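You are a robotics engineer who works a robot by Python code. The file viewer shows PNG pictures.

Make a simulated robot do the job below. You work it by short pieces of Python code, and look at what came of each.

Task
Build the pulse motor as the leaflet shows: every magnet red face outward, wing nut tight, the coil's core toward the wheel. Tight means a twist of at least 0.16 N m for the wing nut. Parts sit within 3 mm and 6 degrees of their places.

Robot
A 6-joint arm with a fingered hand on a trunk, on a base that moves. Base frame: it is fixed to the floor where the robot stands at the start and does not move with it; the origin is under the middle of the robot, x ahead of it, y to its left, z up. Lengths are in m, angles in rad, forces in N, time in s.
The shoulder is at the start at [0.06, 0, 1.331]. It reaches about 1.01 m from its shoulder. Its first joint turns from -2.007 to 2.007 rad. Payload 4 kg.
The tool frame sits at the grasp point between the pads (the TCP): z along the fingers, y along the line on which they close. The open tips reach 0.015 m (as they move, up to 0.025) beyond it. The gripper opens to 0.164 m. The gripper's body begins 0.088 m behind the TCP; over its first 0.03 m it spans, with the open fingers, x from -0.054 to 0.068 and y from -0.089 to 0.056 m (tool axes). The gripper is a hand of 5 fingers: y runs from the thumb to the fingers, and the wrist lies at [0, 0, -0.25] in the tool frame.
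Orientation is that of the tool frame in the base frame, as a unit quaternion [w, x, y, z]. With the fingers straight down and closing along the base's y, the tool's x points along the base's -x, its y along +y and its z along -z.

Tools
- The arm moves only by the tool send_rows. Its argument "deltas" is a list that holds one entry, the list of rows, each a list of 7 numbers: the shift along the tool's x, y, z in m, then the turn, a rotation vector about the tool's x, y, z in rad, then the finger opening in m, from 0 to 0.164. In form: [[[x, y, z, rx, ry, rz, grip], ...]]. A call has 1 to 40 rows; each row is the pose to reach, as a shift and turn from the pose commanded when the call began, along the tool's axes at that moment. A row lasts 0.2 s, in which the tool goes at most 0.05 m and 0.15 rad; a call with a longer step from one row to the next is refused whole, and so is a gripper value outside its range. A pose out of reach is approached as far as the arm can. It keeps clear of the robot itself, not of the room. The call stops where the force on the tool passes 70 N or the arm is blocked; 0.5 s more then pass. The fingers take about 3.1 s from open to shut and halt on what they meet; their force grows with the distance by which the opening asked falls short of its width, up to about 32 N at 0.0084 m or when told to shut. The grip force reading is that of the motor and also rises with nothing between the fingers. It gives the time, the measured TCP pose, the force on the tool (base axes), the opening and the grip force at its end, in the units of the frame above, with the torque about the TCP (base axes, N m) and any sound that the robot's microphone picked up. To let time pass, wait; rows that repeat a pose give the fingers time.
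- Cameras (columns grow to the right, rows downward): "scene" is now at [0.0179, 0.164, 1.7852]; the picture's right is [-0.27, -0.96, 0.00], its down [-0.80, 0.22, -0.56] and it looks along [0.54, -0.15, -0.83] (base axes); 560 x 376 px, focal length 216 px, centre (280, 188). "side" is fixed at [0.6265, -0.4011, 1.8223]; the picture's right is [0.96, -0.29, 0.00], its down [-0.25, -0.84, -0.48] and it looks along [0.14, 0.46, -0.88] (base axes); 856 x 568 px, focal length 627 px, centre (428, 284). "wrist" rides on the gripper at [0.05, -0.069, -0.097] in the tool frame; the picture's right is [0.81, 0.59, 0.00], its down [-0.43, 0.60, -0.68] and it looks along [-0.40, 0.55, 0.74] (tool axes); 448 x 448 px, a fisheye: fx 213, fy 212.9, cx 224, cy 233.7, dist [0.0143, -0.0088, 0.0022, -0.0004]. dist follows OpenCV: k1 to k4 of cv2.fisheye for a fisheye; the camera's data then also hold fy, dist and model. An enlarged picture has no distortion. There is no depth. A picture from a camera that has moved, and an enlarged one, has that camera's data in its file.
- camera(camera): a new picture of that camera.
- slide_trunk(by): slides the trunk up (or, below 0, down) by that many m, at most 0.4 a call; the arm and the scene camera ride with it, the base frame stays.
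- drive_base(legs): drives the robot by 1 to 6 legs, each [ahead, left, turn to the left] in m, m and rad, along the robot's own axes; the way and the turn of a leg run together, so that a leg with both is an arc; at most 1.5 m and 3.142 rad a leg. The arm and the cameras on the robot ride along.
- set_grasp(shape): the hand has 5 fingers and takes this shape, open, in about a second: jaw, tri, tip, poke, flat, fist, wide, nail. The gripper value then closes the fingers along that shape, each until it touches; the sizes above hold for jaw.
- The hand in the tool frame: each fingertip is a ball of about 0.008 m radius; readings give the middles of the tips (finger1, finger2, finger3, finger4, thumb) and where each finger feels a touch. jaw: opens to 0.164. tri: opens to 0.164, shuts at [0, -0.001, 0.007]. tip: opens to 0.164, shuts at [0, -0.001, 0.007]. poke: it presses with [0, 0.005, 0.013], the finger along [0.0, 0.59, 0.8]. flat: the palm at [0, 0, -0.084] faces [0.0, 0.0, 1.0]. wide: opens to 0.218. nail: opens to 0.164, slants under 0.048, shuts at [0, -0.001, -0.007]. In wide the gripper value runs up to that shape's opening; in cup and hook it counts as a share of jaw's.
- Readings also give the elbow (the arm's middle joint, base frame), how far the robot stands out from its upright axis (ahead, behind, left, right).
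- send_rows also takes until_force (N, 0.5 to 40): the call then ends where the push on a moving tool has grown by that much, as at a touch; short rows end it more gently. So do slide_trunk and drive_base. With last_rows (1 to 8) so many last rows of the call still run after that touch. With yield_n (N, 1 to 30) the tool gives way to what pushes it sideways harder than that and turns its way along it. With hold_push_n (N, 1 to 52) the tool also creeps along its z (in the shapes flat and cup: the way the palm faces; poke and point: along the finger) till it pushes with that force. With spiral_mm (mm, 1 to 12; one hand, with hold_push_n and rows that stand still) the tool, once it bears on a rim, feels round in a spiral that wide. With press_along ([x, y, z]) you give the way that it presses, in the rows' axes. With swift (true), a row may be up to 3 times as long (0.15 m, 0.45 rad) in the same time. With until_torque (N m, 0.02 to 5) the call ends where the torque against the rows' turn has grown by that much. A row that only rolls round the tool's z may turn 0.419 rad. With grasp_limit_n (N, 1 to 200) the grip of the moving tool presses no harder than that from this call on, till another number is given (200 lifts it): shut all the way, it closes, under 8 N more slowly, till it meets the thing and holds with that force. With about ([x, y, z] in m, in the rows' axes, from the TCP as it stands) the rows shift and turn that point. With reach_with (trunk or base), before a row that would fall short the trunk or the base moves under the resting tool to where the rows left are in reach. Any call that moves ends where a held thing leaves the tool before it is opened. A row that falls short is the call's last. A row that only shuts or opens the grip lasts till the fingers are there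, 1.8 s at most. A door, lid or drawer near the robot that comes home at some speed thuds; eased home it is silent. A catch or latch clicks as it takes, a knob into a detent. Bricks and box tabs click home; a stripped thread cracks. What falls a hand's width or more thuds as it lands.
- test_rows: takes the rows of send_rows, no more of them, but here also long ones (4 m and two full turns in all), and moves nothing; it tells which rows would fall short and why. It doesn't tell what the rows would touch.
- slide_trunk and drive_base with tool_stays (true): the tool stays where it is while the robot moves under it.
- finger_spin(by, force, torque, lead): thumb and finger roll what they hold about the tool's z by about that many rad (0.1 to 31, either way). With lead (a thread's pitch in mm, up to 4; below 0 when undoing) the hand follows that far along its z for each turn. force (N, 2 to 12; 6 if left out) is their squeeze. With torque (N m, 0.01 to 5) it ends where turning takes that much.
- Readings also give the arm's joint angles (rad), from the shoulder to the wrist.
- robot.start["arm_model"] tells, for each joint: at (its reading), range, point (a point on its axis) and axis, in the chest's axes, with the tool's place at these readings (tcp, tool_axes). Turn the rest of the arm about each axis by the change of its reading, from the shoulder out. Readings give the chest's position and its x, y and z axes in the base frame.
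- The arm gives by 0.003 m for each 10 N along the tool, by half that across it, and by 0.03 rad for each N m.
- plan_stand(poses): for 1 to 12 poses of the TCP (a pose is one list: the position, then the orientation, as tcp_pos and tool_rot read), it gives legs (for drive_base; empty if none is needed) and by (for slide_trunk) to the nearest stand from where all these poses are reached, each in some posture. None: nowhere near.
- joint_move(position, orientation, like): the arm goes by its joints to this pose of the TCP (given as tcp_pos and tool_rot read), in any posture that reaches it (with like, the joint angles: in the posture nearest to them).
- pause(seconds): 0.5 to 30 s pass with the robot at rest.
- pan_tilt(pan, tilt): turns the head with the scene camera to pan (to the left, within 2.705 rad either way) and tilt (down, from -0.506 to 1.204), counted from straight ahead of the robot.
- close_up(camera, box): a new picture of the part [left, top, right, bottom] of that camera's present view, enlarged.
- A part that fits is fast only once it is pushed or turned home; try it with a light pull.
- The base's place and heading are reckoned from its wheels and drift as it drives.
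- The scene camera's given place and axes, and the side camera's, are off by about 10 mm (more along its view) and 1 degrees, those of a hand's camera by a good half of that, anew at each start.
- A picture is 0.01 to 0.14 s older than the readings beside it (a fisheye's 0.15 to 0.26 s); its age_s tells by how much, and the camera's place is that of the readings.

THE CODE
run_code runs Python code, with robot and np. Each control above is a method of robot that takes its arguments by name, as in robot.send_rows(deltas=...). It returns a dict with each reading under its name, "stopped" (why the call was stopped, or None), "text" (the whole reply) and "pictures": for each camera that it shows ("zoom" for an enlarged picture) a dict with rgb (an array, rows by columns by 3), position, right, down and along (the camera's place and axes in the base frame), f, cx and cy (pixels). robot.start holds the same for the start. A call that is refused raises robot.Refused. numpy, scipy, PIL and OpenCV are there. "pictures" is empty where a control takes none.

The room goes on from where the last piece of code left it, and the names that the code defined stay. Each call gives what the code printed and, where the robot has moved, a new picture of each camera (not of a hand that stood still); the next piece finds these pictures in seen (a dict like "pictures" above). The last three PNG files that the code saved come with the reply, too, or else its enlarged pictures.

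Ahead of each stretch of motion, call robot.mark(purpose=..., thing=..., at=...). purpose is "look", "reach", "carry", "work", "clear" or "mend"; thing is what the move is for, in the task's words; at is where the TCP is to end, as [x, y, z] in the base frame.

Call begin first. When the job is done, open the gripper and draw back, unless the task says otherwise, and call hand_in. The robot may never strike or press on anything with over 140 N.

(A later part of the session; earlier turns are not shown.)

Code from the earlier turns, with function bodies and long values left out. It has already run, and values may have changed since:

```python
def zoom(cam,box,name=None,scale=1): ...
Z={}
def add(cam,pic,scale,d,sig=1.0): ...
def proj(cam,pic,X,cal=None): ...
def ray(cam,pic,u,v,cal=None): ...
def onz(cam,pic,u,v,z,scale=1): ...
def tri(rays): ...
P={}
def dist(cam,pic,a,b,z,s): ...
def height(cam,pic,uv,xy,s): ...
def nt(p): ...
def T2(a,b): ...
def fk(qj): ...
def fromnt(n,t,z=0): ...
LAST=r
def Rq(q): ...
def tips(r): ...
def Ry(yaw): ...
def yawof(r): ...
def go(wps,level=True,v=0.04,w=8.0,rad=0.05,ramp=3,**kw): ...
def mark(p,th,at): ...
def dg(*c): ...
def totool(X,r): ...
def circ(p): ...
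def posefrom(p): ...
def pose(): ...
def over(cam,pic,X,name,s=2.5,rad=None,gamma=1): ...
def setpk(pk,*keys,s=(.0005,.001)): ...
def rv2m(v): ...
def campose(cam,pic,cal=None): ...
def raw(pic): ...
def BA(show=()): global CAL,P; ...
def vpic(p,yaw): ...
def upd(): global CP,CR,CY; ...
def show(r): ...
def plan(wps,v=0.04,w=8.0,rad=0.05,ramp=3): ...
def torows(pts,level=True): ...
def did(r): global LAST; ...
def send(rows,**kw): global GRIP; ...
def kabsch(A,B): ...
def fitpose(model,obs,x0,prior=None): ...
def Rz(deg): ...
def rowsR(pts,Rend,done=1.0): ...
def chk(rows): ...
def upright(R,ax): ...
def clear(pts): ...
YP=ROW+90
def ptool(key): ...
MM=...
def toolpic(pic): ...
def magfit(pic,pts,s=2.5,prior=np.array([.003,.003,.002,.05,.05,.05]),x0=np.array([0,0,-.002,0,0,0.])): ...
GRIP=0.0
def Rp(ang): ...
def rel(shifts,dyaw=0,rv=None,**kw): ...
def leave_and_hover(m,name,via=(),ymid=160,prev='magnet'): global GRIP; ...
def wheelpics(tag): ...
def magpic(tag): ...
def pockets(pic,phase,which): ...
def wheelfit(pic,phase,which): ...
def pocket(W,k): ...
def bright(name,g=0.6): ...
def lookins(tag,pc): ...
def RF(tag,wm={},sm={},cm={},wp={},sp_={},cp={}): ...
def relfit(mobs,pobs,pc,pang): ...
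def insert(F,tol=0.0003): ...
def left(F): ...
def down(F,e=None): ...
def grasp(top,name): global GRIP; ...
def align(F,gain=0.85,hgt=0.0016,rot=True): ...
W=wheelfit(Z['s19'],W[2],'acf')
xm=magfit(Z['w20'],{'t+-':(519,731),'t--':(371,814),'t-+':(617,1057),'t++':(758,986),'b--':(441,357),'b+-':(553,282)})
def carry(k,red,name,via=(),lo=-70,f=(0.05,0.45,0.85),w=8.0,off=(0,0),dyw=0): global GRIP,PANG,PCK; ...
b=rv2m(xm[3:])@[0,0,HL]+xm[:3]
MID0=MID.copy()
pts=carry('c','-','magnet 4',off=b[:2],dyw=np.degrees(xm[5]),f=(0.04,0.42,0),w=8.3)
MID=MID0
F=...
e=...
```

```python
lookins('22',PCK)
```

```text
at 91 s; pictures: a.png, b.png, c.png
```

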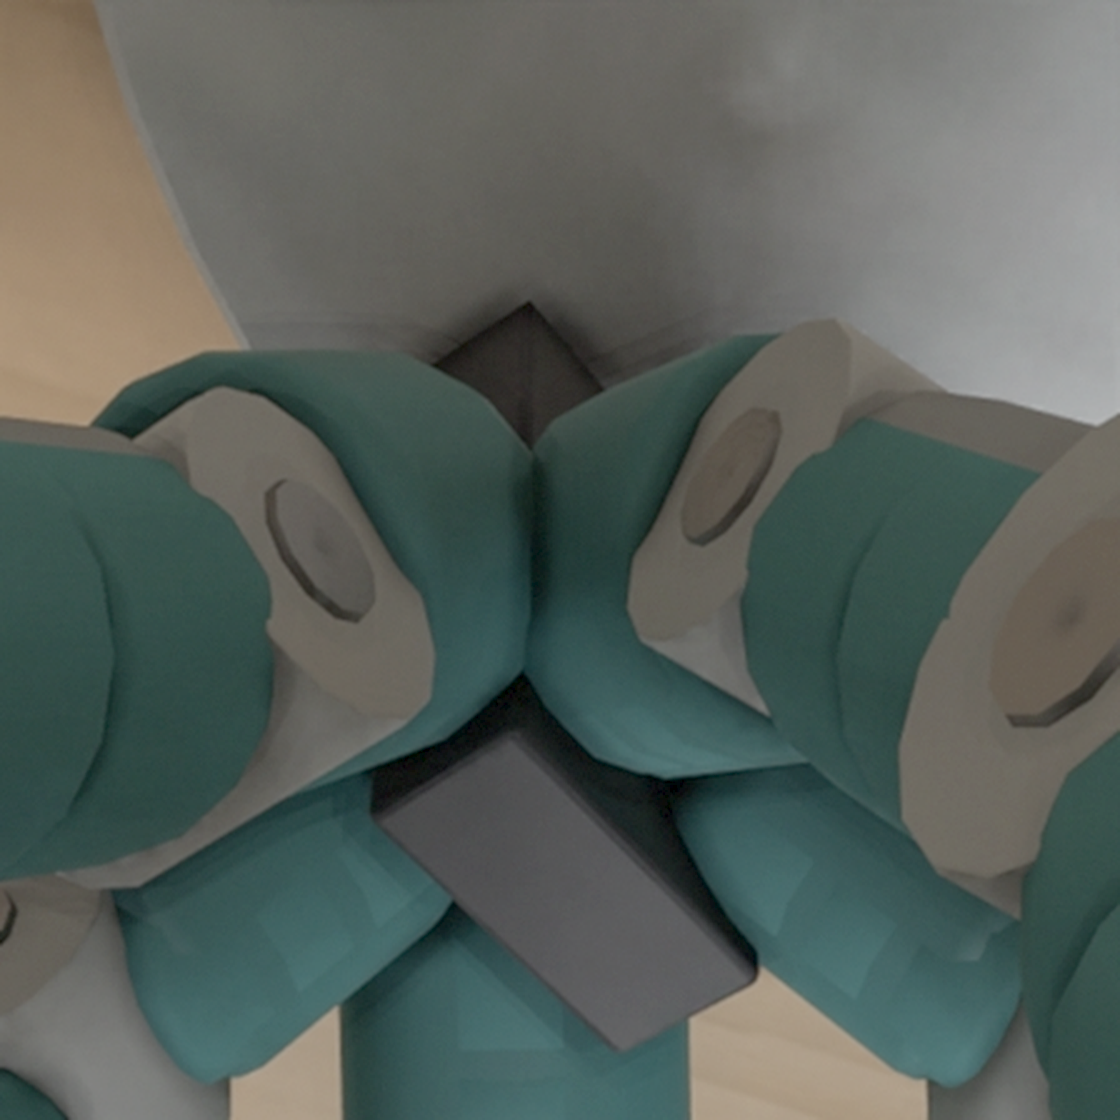

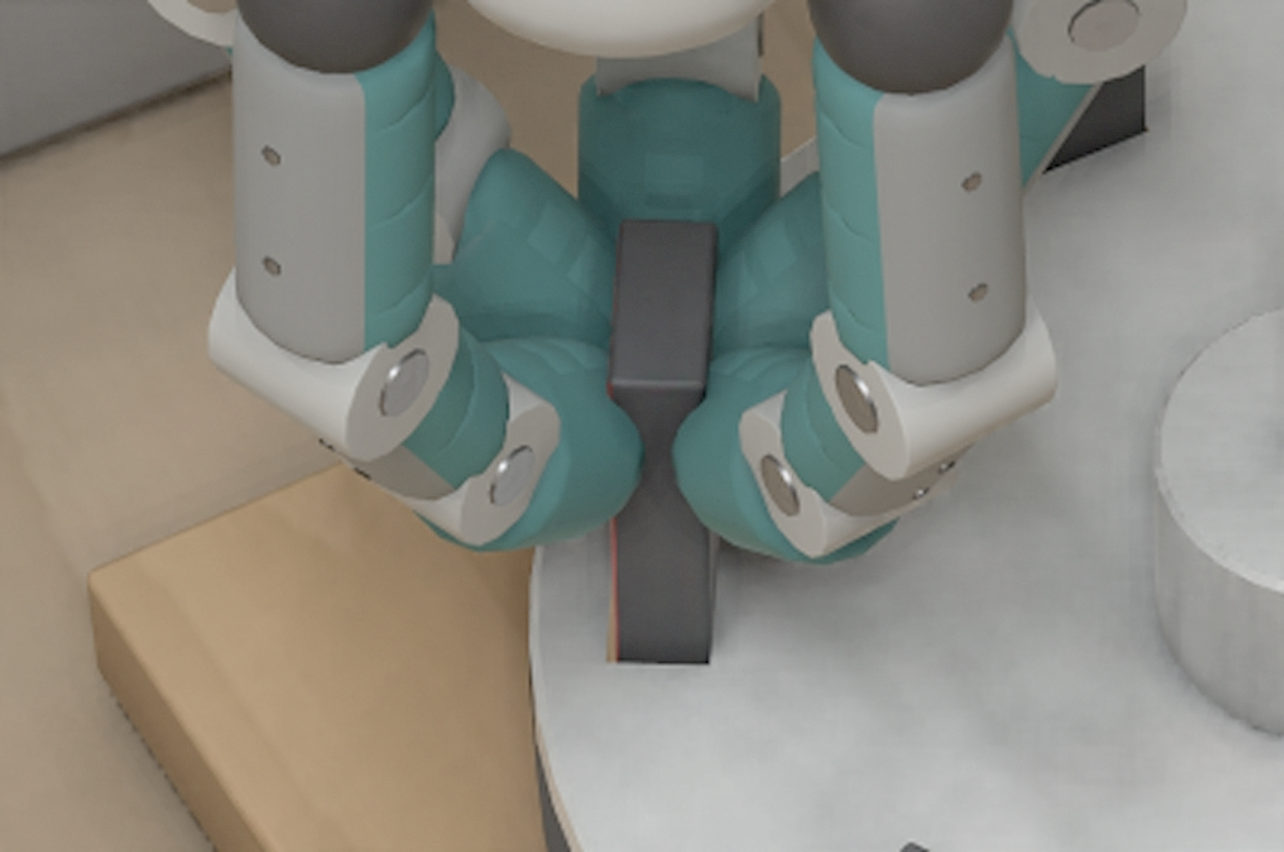

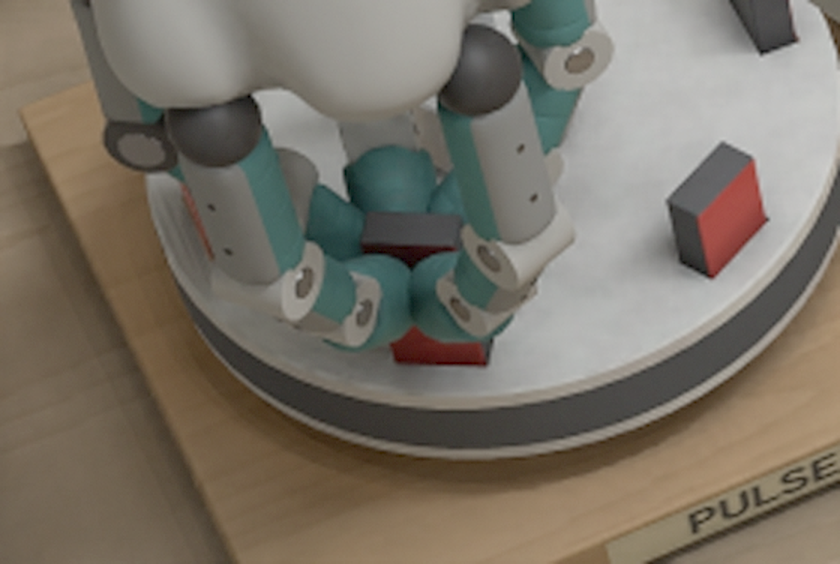

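```python
rel([[-0.0009,0.0002,-z] for z in (0.002,0.006,0.011,0.015,0.018,0.0205,0.023)],until_force=3.5)
print(left(F)*1000)
```

```text
t 92.7 stop stopped in row 7: the force on the tool changed by as much as was asked; the commanded pose now lies on the row's line, as far along as the tool got tcp [0.8225 0.4055 0.8572] yaw -19.55 tilt [-0.0112  0.0095] F [0.0, 0.4, 1.3] T [0.03, 0.01, 0.0] w 0.0142 gf 12.2
   fingertips: [[0.0099, -0.0025, 0.0053], [0.0102, 0.0107, 0.0051], [-0.0105, 0.0106, 0.0047], [-0.0111, -0.0035, 0.0059], [0.0012, -0.0125, 0.0055]] | touch: [[0.0044, -0.0033, 0.006], [0.0048, 0.0099, 0.0053], [-0.006, 0.0108, 0.0054], [-0.0058, -0.004, 0.006], [-0.0005, -0.0076, 0.0054]] | joint angles: [-0.312, 1.07, 0.0, 1.187, 0.017, 0.89, 2.211] | stopped in row 7: the force on the tool changed by as much as was asked; the commanded pose now lies on the row's line, as far along as the tool got
   moved mm [ -0.93   0.38 -21.64]
[ 0.1497 -0.5689 24.1616]
at 93 s; pictures: scene, wrist, side
```

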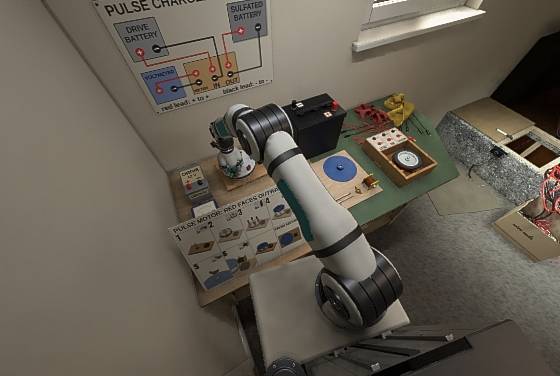

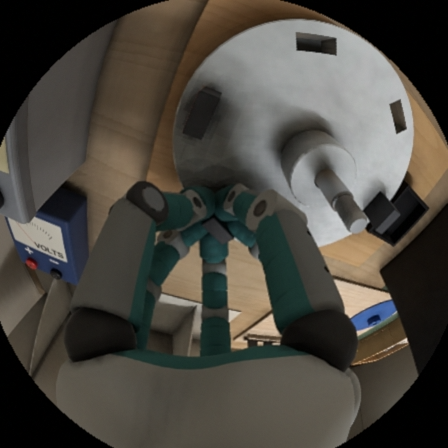

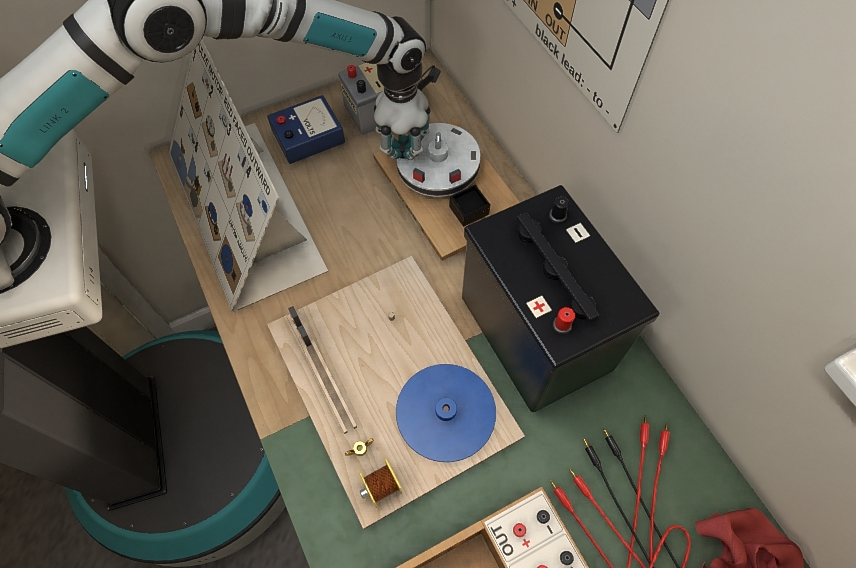

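```python
c=np.r_[W[:2],0];SW=128.0
n=20;sp_=np.array([min(1,(i+1)/3,(n-i)/3) for i in range(n)]);u=np.cumsum(sp_)/sp_.sum()
pts=[]
for i,ui in enumerate(u):
    p=c+Rz(SW*ui)@(CP-c)+[0,0,0.003]
    pts.append(np.r_[p,CY+SW*ui,0.030])
pts=np.array(pts);print(np.diff(pts[:,3]).max(),clear(pts),pts[-1])
rows=chk(torows(pts,level=False))
mark('clear','magnet 4',CP)
send([[0,0,0,0,0,0,0.030]])
mark('work','wheel',pts[-1,:3])
send(rows,until_force=6)
Z['s23']=zoom('side',[385,95,495,205],'b.png',1.5)
```

```text
7.111111111111114 [0.211 0.142] [  0.9039   0.3117   0.8602 108.4543   0.03  ]
t 94.1 stop None tcp [0.8225 0.4053 0.8569] yaw -19.55 tilt [-0.0117  0.0096] F [-0.3, -0.3, 0.4] T [0.01, 0.02, 0.05] w 0.03 gf 0.1
   mean force: [-0.04, -0.07, 0.84] | fingertips: [[0.0212, -0.0073, 0.0057], [0.0138, 0.0184, 0.0065], [-0.0138, 0.0199, 0.007], [-0.0218, -0.0074, 0.0059], [0.0, -0.0236, 0.0073]] | joint angles: [-0.312, 1.07, 0.0, 1.187, 0.017, 0.89, 2.21]
t 100.8 stop None tcp [0.9027 0.3112 0.8616] yaw 108.58 tilt [-0.0032 -0.0188] F [-0.2, 0.0, -0.8] T [0.02, 0.02, 0.01] w 0.0304 gf 0.2
   fingertips: [[0.0212, -0.0073, 0.0057], [0.0138, 0.0184, 0.0065], [-0.0143, 0.0186, 0.0062], [-0.0218, -0.0074, 0.0059], [0.0, -0.0236, 0.0073]] | touch: [-, -, -, -, [-0.001, -0.0158, 0.0073]] | joint angles: [-0.166, 1.264, 0.0, 0.798, -0.019, 1.082, -0.15]
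at 101 s; pictures: scene, wrist, side, b.png
```

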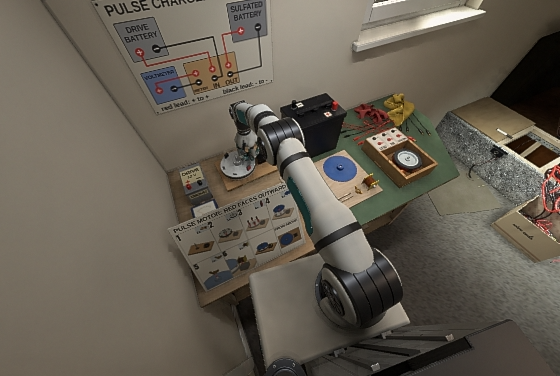

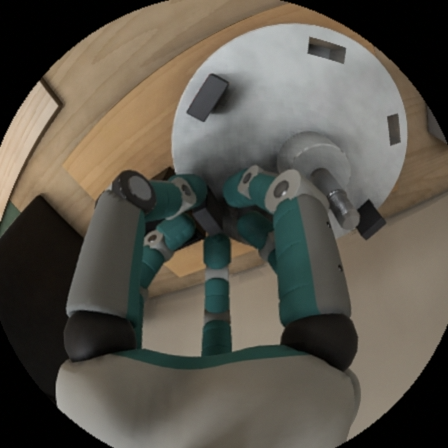

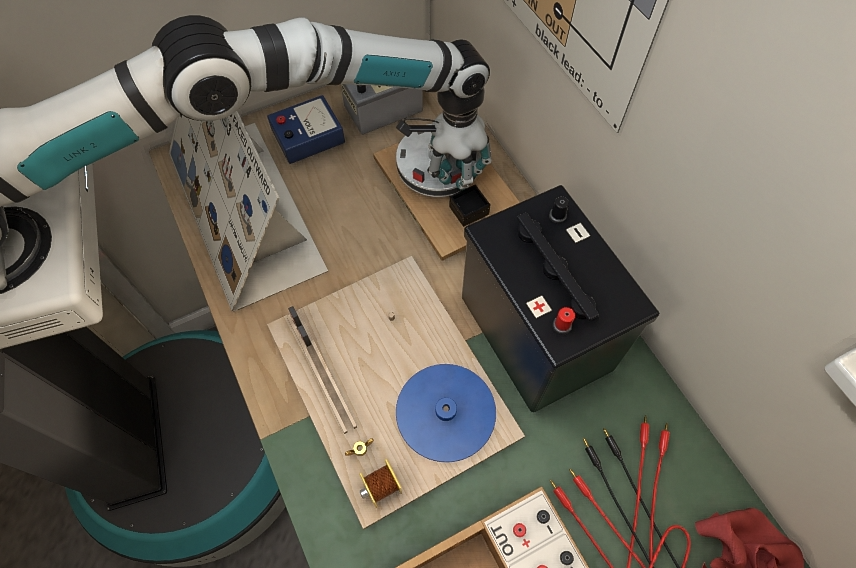

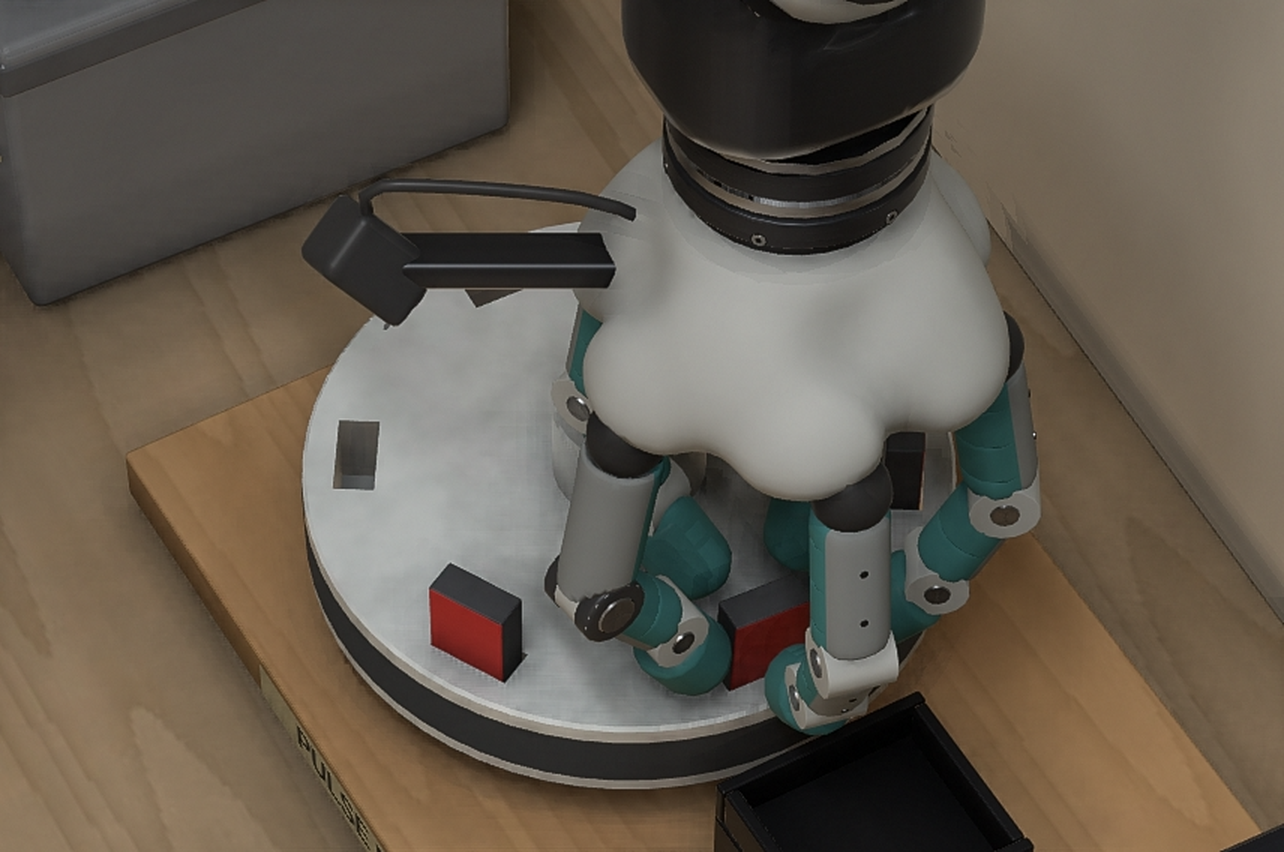

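```python
def leave_and_hover(m,name,via=(),ymid=160,prev='magnet',first=[[0,0,0,0,0,0,0.030]],side=np.zeros(3)):
    global GRIP
    p0=CP.copy();hov=P[m]+[0,0,0.026]
    GRIP=0.030
    wps=[(p0+[0,0,0.085],CY,0.030)]+list(via)+[(MID,ymid,0.033),(hov+[0.01,-0.008,0.05],YP,0.035),(hov+[0,0,.004],YP,0.035)]
    pts=plan(wps,rad=[0.035]+[0.05]*len(via)+[0.1,0.03]);pts=np.vstack([pts,np.r_[hov,YP,0.035]])
    pts[:3,:3]+=side
    print(len(pts),clear(pts))
    rows=chk(first+torows(pts))
    mark('clear',prev,p0+[0,0,.06])
    mark('reach',name,P[m])
    send(rows)
leave_and_hover('m2','magnet 5',prev='wheel',ymid=160,first=[[0,-0.003,-0.002,0,0,0,0.030]],side=CR@[0,-0.003,0])
wheelpics('24');W=wheelfit(Z['s24'],W[2]+120,'af')
magpic('24');over('wrist',Z['w24'],[P['m2']+Ry(YP)@MM[k] for k in MM],'a.png',2)
```

```text
17 [0.056 0.059]
t 104.7 stop None tcp [0.5441 0.0824 0.8565] yaw 191.31 tilt [0.0032 0.0032] F [-0.4, 0.0, 0.6] T [-0.02, -0.06, 0.03] w 0.0351 gf 0.1
   fingertips: [[0.0244, -0.0078, 0.0057], [0.0148, 0.0212, 0.0066], [-0.0147, 0.0202, 0.0064], [-0.0242, -0.0087, 0.0071], [0.0007, -0.0262, 0.007]] | joint angles: [0.314, 0.546, 0.0, 2.295, 0.016, 0.298, -2.101]
wheel [  0.8861   0.3778 160.1607] res [ 0.03  0.05 -0.06  0.01  0.11 -0.22]
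at 105 s; pictures: scene, wrist, side, b.png, a.png
```

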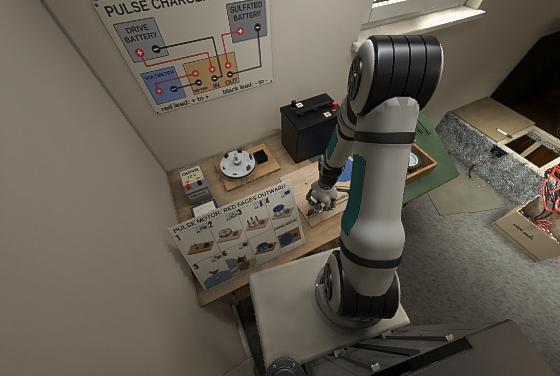

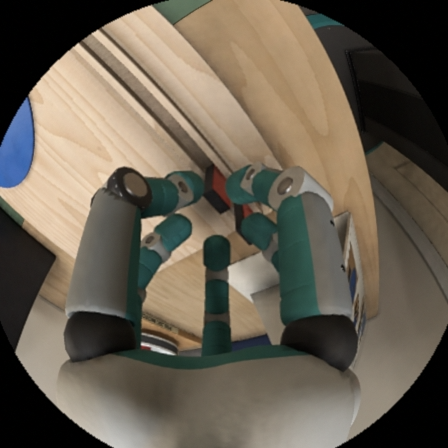

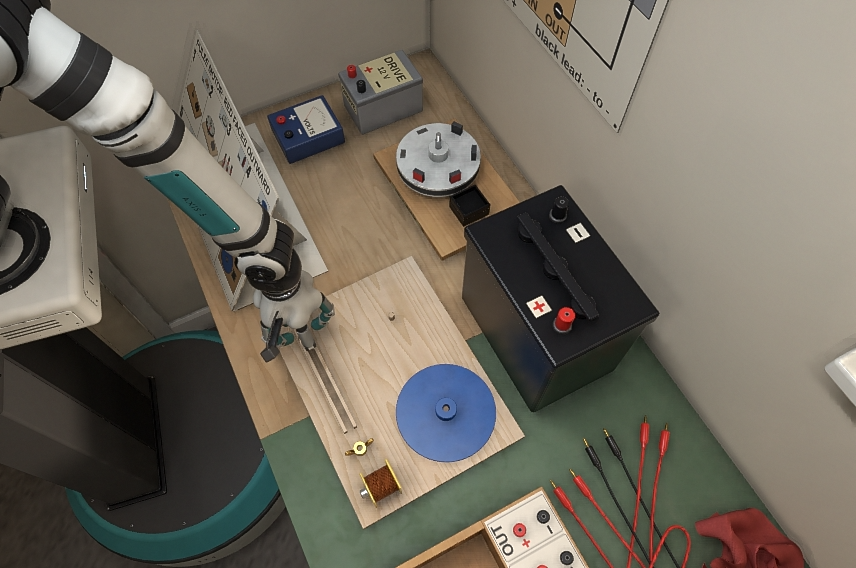

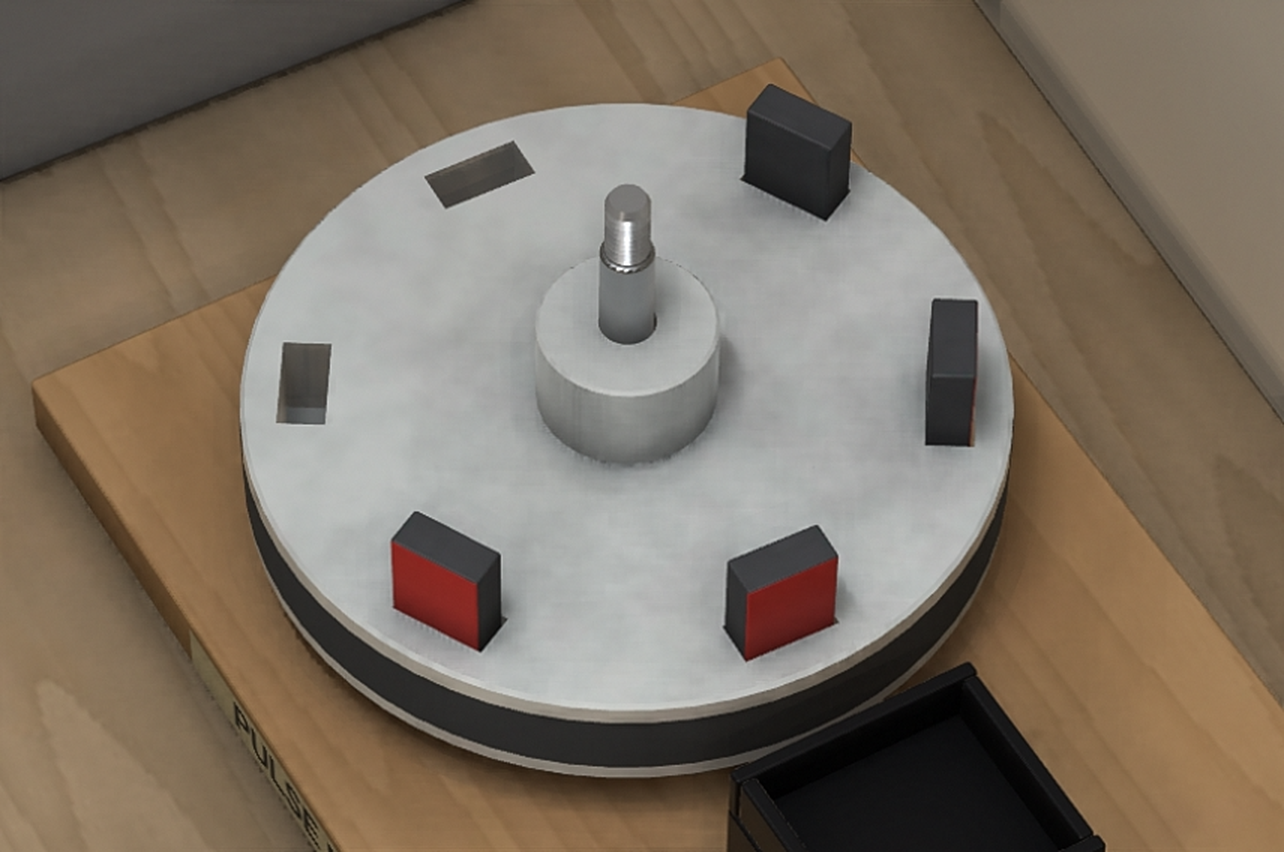

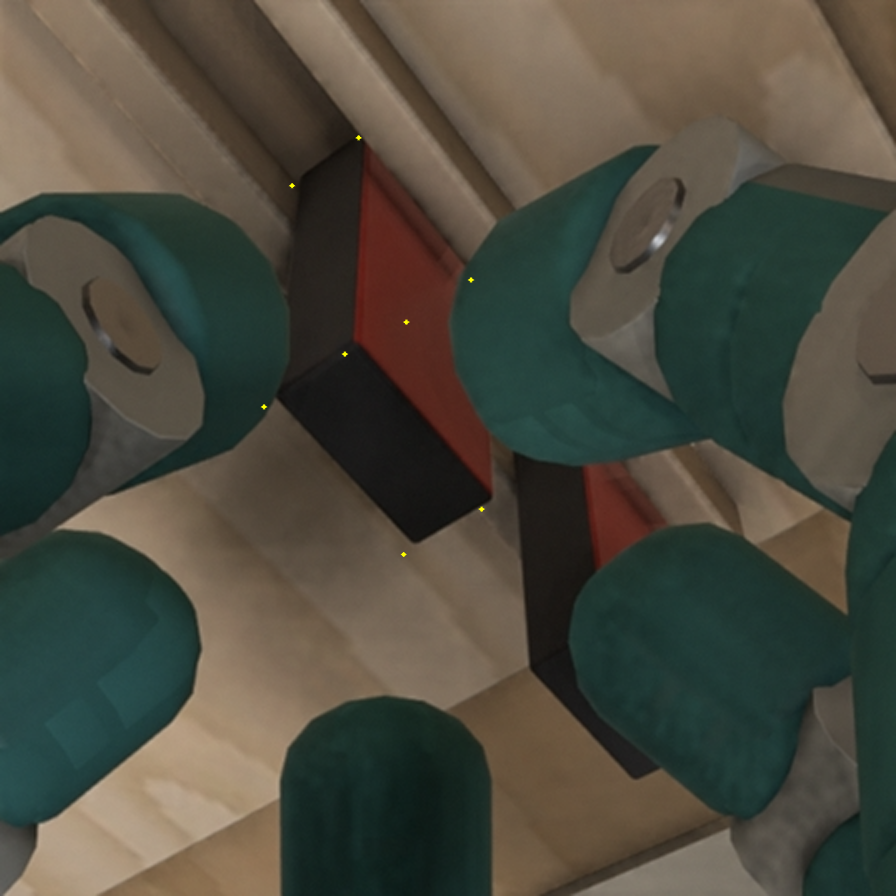

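```python
top=onz('wrist',Z['w24'],*dg((357,343),(277,398),(415,543),(492,497)),P['m2'][2]-0.0007,2);print(top-P['m2'])
top=np.r_[(P['m2']+0.7*(top-P['m2']))[:2],P['m2'][2]]
grasp(top,'magnet 5')
ok=all(not isinstance(t,str) and t is not None for t in LAST['touch']) and LAST['finger_force']>5
print(ok,LAST['touch'])
if ok:
    MID=fromnt(0.735,-0.012,0.94)
    pts=carry('f','+','magnet 5',via=[np.r_[P['uc'][:2]+[-.015,.005],0.935]],f=(0.02,0.35,0.85))
    send(chk(torows(pts,level=False)))
    lookins('25',PCK)
```

```text
[-0.0013 -0.0002 -0.0007]
t 107.5 stop None tcp [0.546  0.0829 0.8316] yaw 191.40 tilt [-0.0002  0.0035] F [0.2, 0.0, -1.0] T [0.0, 0.0, 0.03] w 0.0163 gf 11.4
   mean force: [-0.23, -0.24, 0.2] | fingertips: [[0.0106, -0.0036, 0.0064], [0.011, 0.0113, 0.0065], [-0.0098, 0.0137, 0.0059], [-0.0096, -0.0019, 0.0071], [-0.0005, -0.0175, 0.0063]] | touch: [[0.0054, -0.003, 0.006], [0.0066, 0.0109, 0.0065], [-0.0054, 0.0104, 0.0052], [-0.0042, -0.0021, 0.0066], [-0.0003, -0.0111, 0.0062]] | joint angles: [0.311, 0.623, 0.0, 2.271, 0.014, 0.248, -2.096]
True [[0.0054, -0.003, 0.006], [0.0066, 0.0109, 0.0065], [-0.0054, 0.0104, 0.0052], [-0.0042, -0.0021, 0.0066], [-0.0003, -0.0111, 0.0062]]
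21 [0.054 0.074] yaw 100.1607234996502
t 112.1 stop None tcp [0.8737 0.4501 0.8874] yaw 100.30 tilt [-0.0008 -0.0049] F [-0.3, -0.6, -1.4] T [-0.02, -0.02, 0.01] w 0.0163 gf 12.3
   fingertips: [[0.0106, -0.0036, 0.0064], [0.0101, 0.0103, 0.0051], [-0.01, 0.0098, 0.0043], [-0.0092, -0.0027, 0.0077], [0.0003, -0.0142, 0.0042]] | touch: [[0.0057, -0.0035, 0.0063], [0.0061, 0.0096, 0.0052], [-0.0041, 0.0106, 0.0052], [-0.0044, -0.0026, 0.0061], [-0.0001, -0.0105, 0.0051]] | joint angles: [-0.356, 1.241, 0.0, 0.773, -0.003, 1.126, 0.175]
at 112 s; pictures: scene, wrist, side, a.png, b.png, c.png
```

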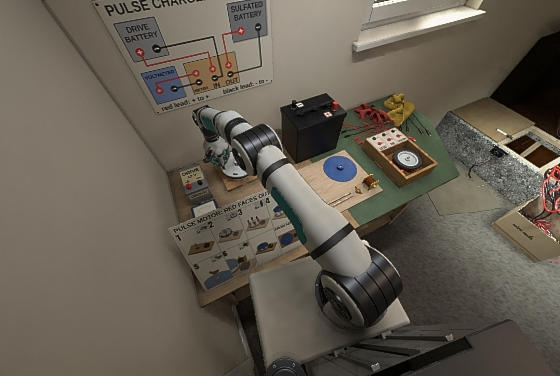

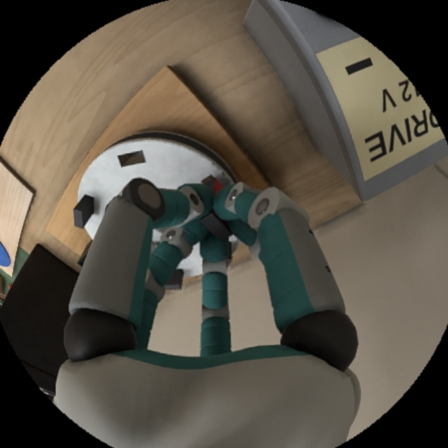

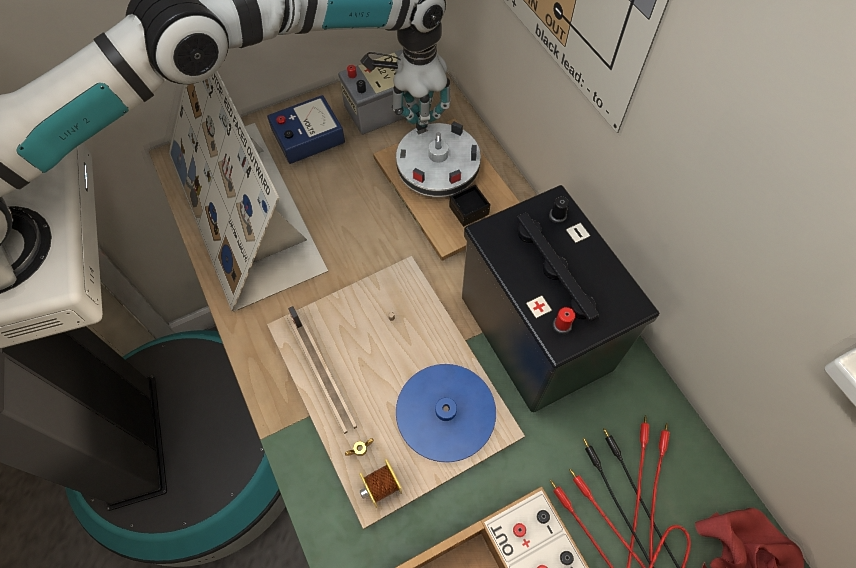

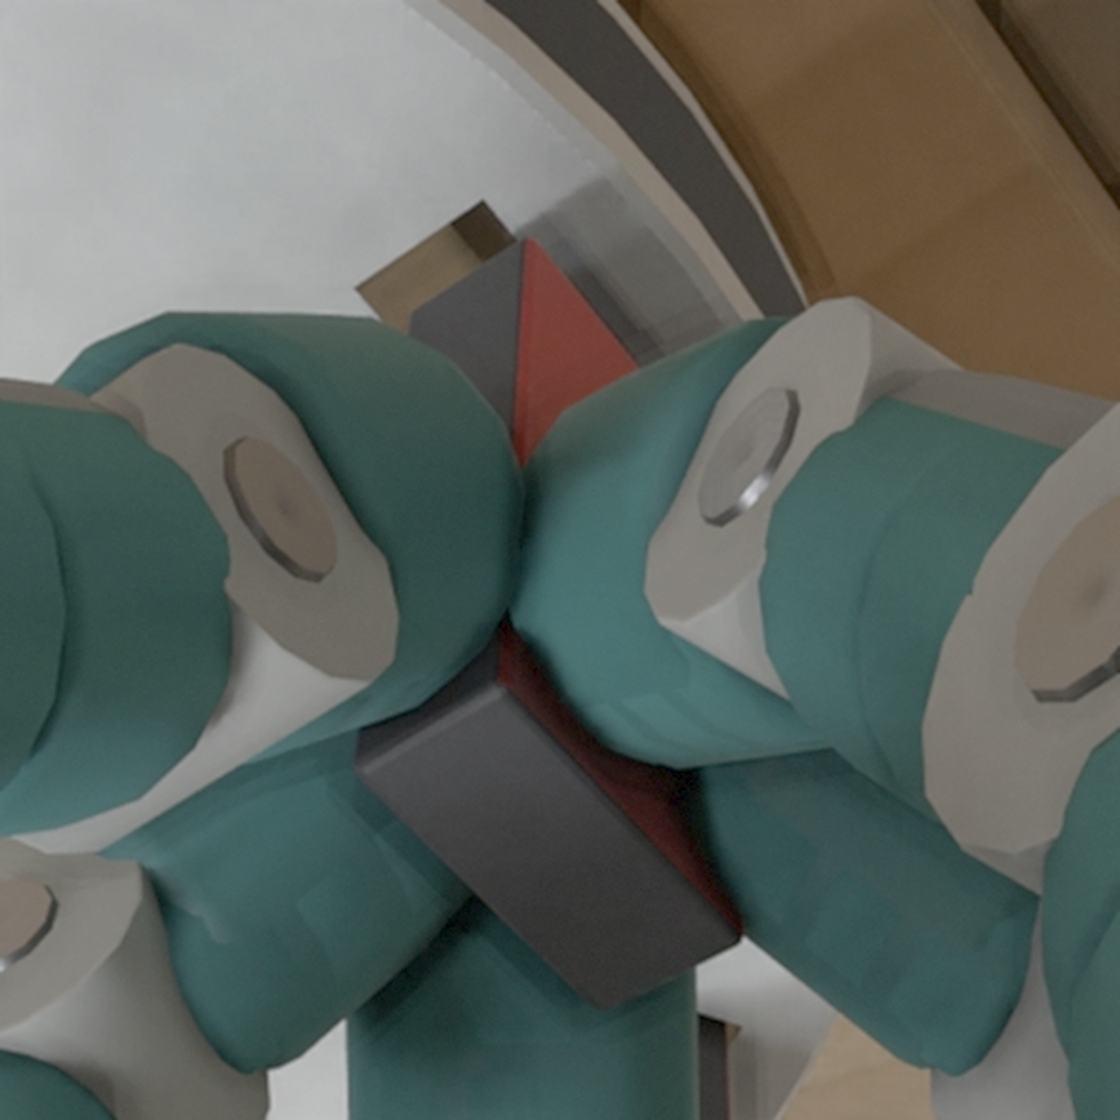

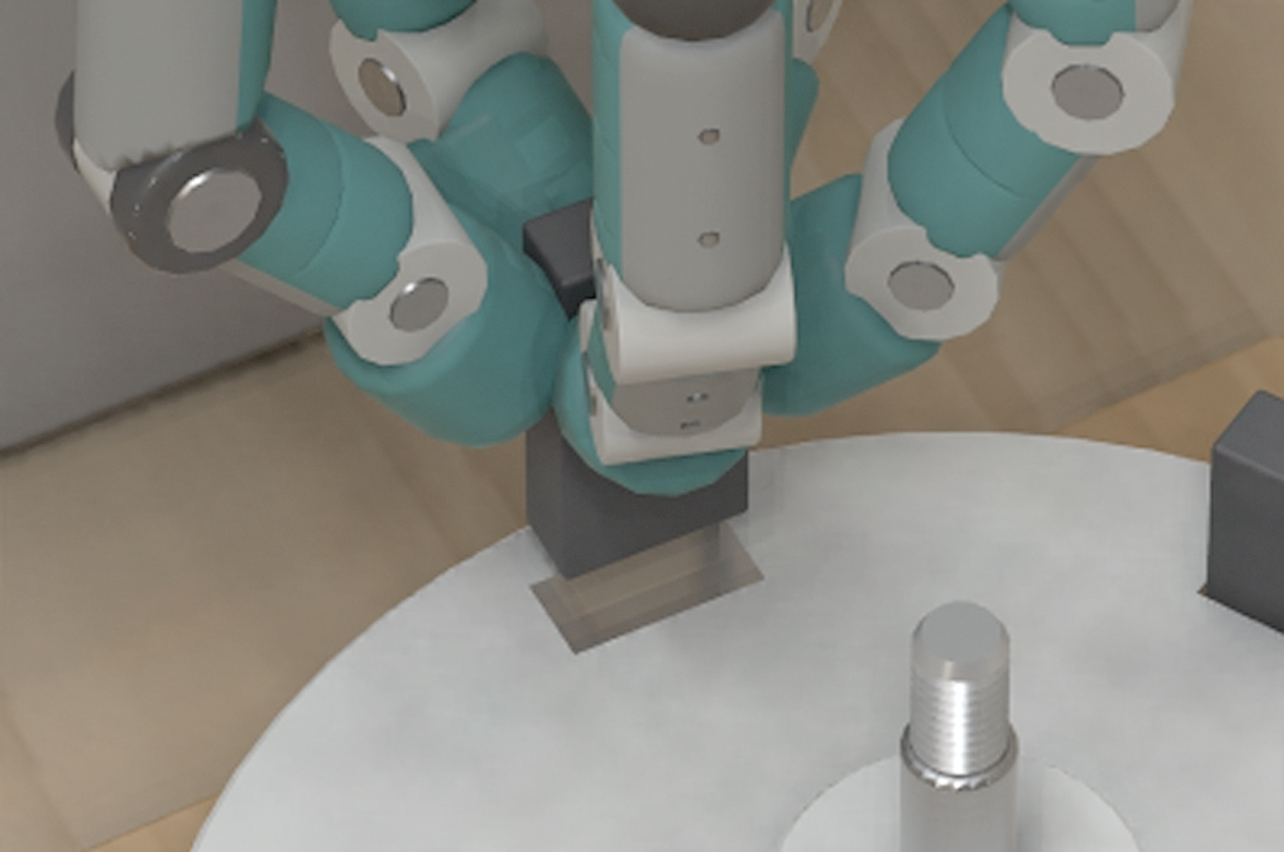

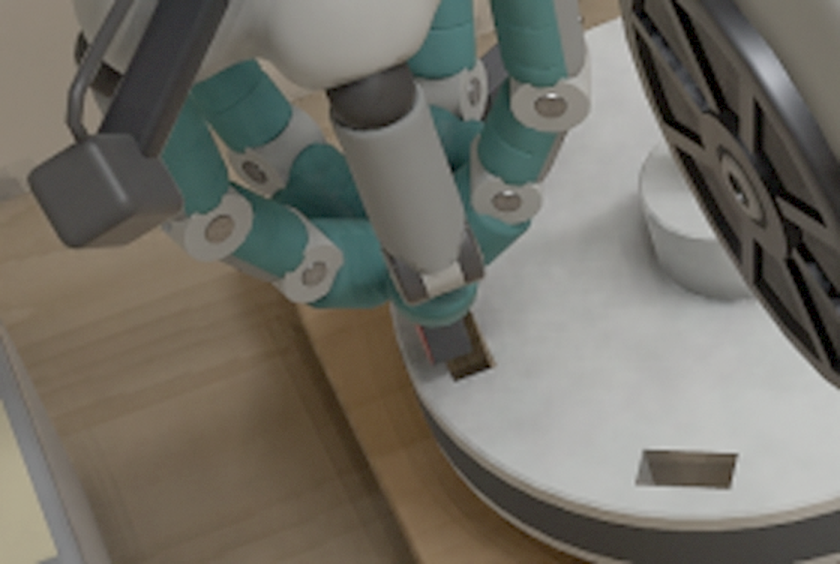

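```python
F=RF('25',{'t+-':(498,684),'t--':(356,768),'t-+':(604,1010),'t++':(743,937),'b+-':(527,236),'b--':(412,313)},{'t+-':(524,223),'t--':(562,283),'b+-':(527,517),'b--':(567,580),'b-+':(747,511)},{'b+-':(435,365),'b--':(473,352)},
 {'+-':(484,199),'--':(355,288)},{'+-':(530,586),'--':(576,654),'-+':(765,578)},{'+-':(456,381),'--':(495,367)})
print(F['bt'])
if np.linalg.norm(left(F)[:2])<0.005:
    e=align(F,gain=0.7,hgt=0.003)
    if np.linalg.norm(e[:2])>0.0008: e=align(F,gain=0.7,hgt=0.0017,rot=False)
    if np.linalg.norm(e[:2])<0.0009: dep=down(F,e*0.7)
    if left(F)[2]<0.02: lookins('26',PCK)
```

```text
res [ 1.8 -0.4 -0.9  0.2 -0.7 -0.3  0.4  0.5  0.8  0.3 -0.9  1.1 -0.9  0.1  1.1  1.2 -0.2  1.3 -0.4 -0.4 -1.2 -0.7 -0.3  0.2 -0.5 -0.2 -0.7 -0.5 -0.1 -1.   0.8
 -0.3  0.2 -0.6  0.6 -0.3 -1.   0.7  1.6 -0.7]
x mm [ 0.3  0.8  0.8 13.8  7.8 -7.   0.2  0.1 -0.5 -0.9  0.4  1.   0.   0.1  0.3  0.2]
bottom-pocket base [-0.2   3.61  6.55] +- [0.1  0.12 0.15] pocket axes [ 3.58  0.44 -6.55] axis tilt [-0.0086  0.0089] dyaw 0.23 +- 0.25
[0.0008 0.001  0.0411]
t 112.6 stop None tcp [0.8736 0.4484 0.8852] yaw 100.36 tilt [-0.0003 -0.0041] F [-0.1, -0.7, -0.6] T [0.02, -0.01, -0.03] w 0.0163 gf 12.2
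   fingertips: [[0.0106, -0.0036, 0.0064], [0.0101, 0.0103, 0.0051], [-0.01, 0.0098, 0.0043], [-0.0092, -0.0027, 0.0077], [0.0003, -0.0142, 0.0042]] | touch: [[0.0066, -0.0035, 0.006], [0.0054, 0.01, 0.0053], [-0.0048, 0.0106, 0.0037], [-0.0048, -0.0034, 0.0065], [-0.0004, -0.01, 0.0054]] | joint angles: [-0.351, 1.243, 0.0, 0.778, -0.003, 1.121, 0.169]
   moved mm [-0.11 -1.66 -2.19]
   left mm [ 0.29 -1.98 -4.37] pocket axes [-2.   -0.06  4.37]
t 113.5 stop None tcp [0.8736 0.4461 0.881 ] yaw 100.35 tilt [-0.001 -0.002] F [1.1, 0.4, -0.1] T [0.0, 0.0, -0.04] w 0.0163 gf 11.8
   fingertips: [[0.0106, -0.0036, 0.0064], [0.0101, 0.0103, 0.0051], [-0.01, 0.0098, 0.0043], [-0.0092, -0.0027, 0.0077], [0.0003, -0.0142, 0.0042]] | touch: [[0.0059, -0.0025, 0.0058], [0.0063, 0.0106, 0.0063], [-0.0052, 0.0099, 0.0052], [-0.0046, -0.0029, 0.0067], [-0.0003, -0.01, 0.005]] | joint angles: [-0.351, 1.248, 0.0, 0.777, -0.003, 1.115, 0.169]
   moved mm [ 0.03 -2.29 -4.24]
   left mm [ 0.29  0.22 -0.13] pocket axes [0.17 0.33 0.13]
t 115.9 stop stopped in row 10: the force on the tool changed by as much as was asked; the commanded pose now lies on the row's line, as far along as the tool got tcp [0.8731 0.447  0.8594] yaw 100.45 tilt [-0.     -0.0032] F [0.7, 1.5, -0.2] T [0.03, 0.01, 0.02] w 0.0163 gf 12.0
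   fingertips: [[0.0106, -0.0036, 0.0064], [0.0101, 0.0103, 0.0051], [-0.01, 0.0098, 0.0043], [-0.0093, -0.0036, 0.0063], [0.0003, -0.0142, 0.0042]] | touch: [[0.0063, -0.0032, 0.0053], [0.0058, 0.0101, 0.0065], [-0.005, 0.0106, 0.0049], [-0.0054, -0.0025, 0.0068], [0.0002, -0.01, 0.0047]] | joint angles: [-0.349, 1.286, 0.0, 0.761, -0.003, 1.094, 0.168] | stopped in row 10: the force on the tool changed by as much as was asked; the commanded pose now lies on the row's line, as far along as the tool got
   moved mm [ -0.54   0.91 -21.58]
   depth 0.021447597214474867 [ 0.7993 -0.6315 21.4476]
at 116 s; pictures: scene, wrist, side
```

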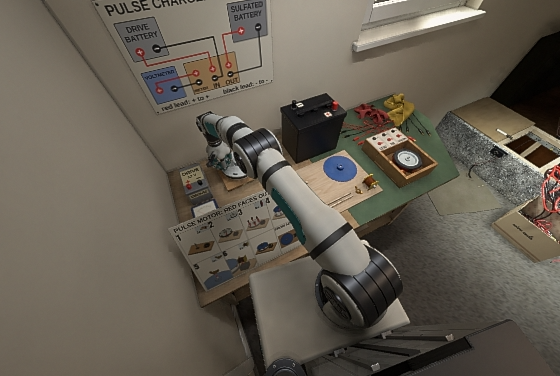

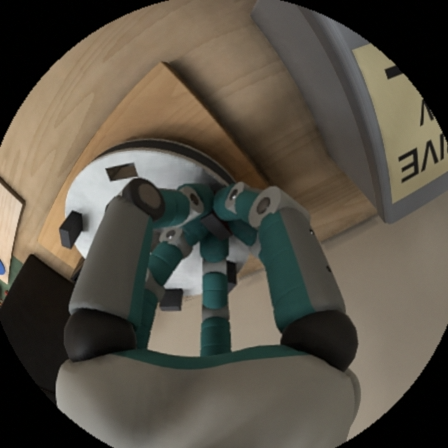

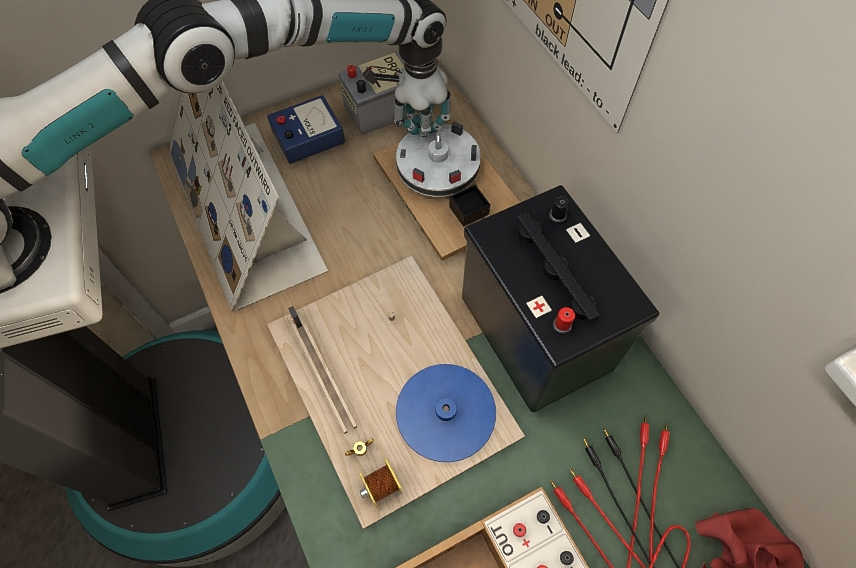

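```python
Z['c27']=zoom('scene',[178,98,258,178],'a.png',2);bright('a.png')
Z['s27']=zoom('side',[360,0,480,110],'b.png',1.5);bright('b.png')
q=LAST['joint angles'];ax=np.array([np.sin(q[0]),np.cos(q[0]),0]);wr=CP+CR@[0,0,-0.25]
pp=[wr+ax*s for s in np.arange(-0.08,0.081,0.02)]
over('scene',Z['c27'],pp,'a.png',2,gamma=.6);over('side',Z['s27'],pp,'b.png',1.5,gamma=.6)
print(nt(P['m1']))
```

```text
[0.5512 0.0103 0.8329]
at 116 s; pictures: a.png, b.png
```

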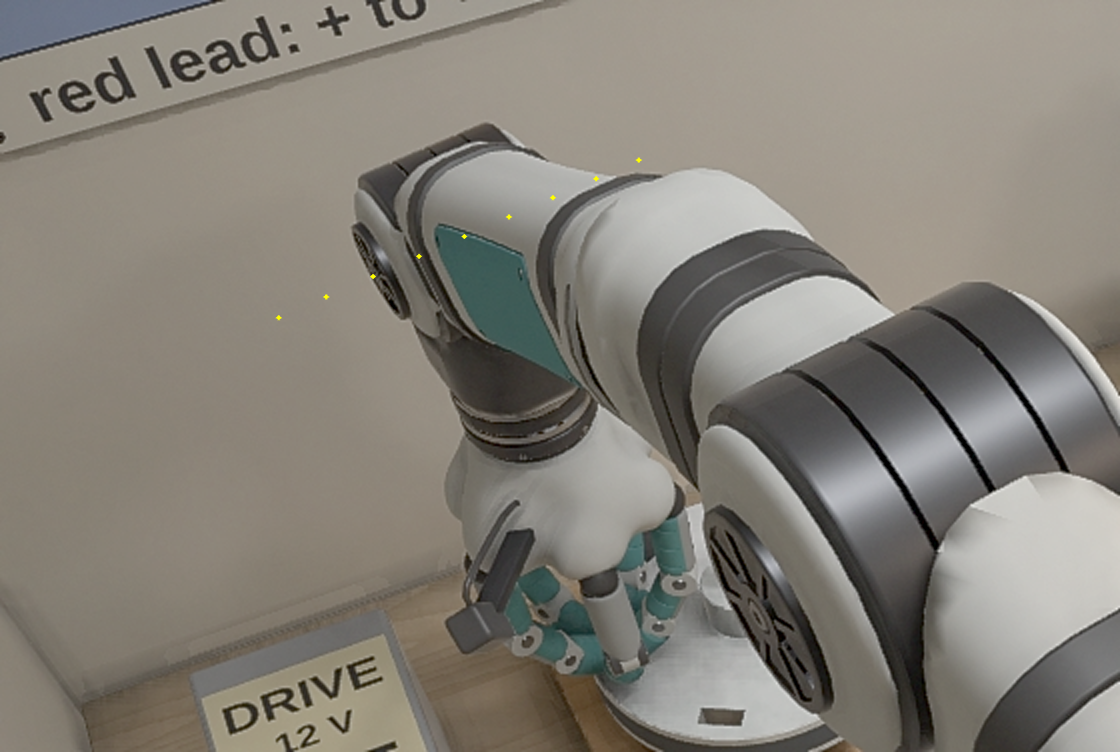

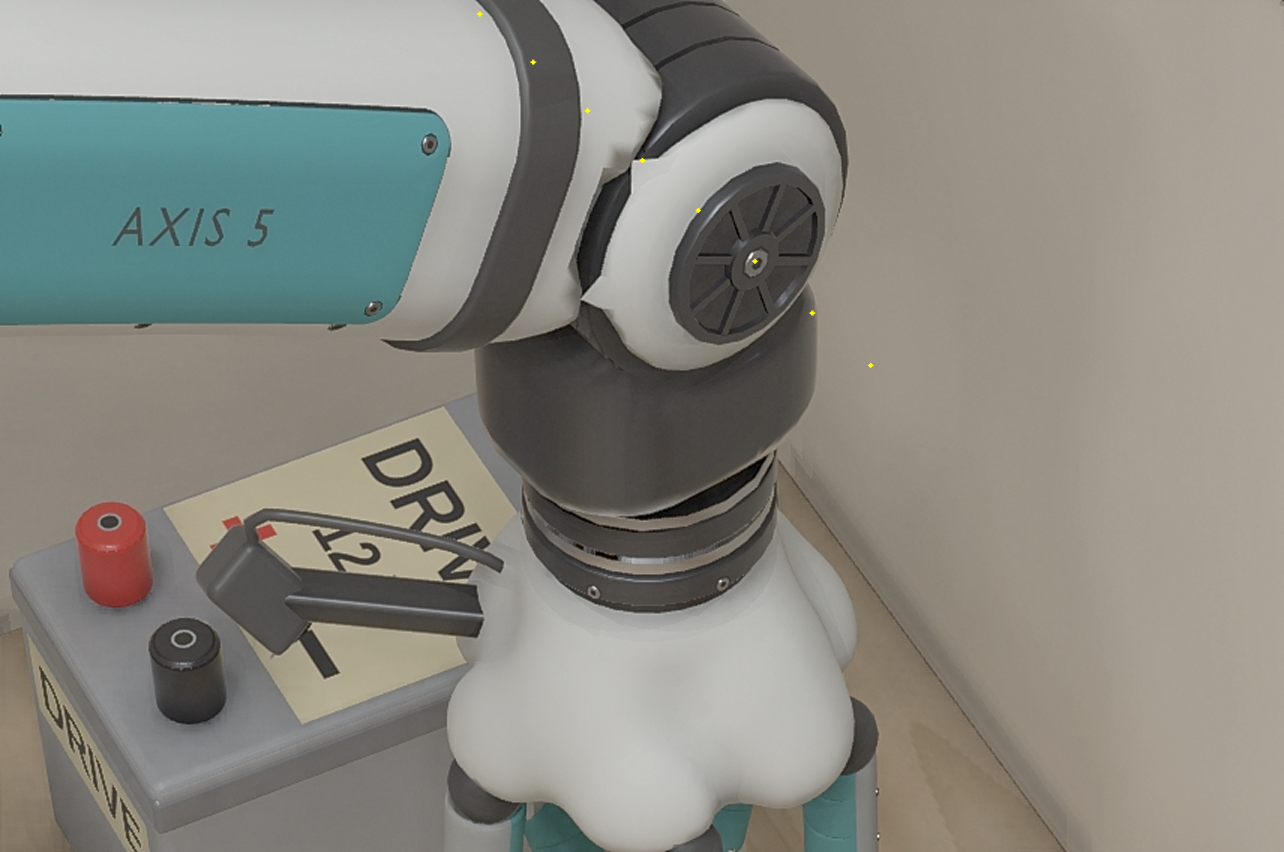

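```python
p0=CP.copy();hov=P['m1']+[0,0,0.026];GRIP=0.030
wps=[(p0+[0,0,0.085],CY,0.030),(np.r_[P['uc'][:2]+[-.015,.005],0.943],115,0.03),(fromnt(0.735,-0.015,0.94),165,0.032),(hov+fromnt(0.03,-0.035,0.045),YP,0.034),(hov+[0,0,.004],YP,0.034)]
pts=plan(wps,rad=[0.035,0.05,0.1,0.04]);pts=np.vstack([pts,np.r_[hov,YP,0.034]])
print(len(pts),clear(pts),clear(pts[:-4]))
rows=chk([[0,0,0,0,0,0,0.030]]+torows(pts))
mark('clear','magnet 5',p0+[0,0,.06]);mark('reach','magnet 6',P['m1'])
send(rows)
wheelpics('28');W=wheelfit(Z['s28'],W[2],'a')
magpic('28');over('wrist',Z['w28'],[P['m1']+Ry(YP)@MM[k] for k in MM],'a.png',2)
```

```text
19 [0.017 0.071] [0.05  0.071]
t 121.2 stop None tcp [0.5374 0.1223 0.8593] yaw 191.26 tilt [0.0028 0.0048] F [-0.4, -0.3, 0.0] T [0.01, 0.01, 0.03] w 0.0329 gf 0.1
   fingertips: [[0.023, -0.0066, 0.0073], [0.0139, 0.0206, 0.0069], [-0.0152, 0.0195, 0.0068], [-0.0231, -0.0067, 0.0056], [0.0006, -0.0247, 0.0074]] | joint angles: [0.215, 0.518, 0.0, 2.349, 0.017, 0.271, -2.0]
wheel [  0.8862   0.3783 160.3308] res [-0.04  0.02  0.14 -0.05]
at 121 s; pictures: scene, wrist, side, b.png, a.png
```

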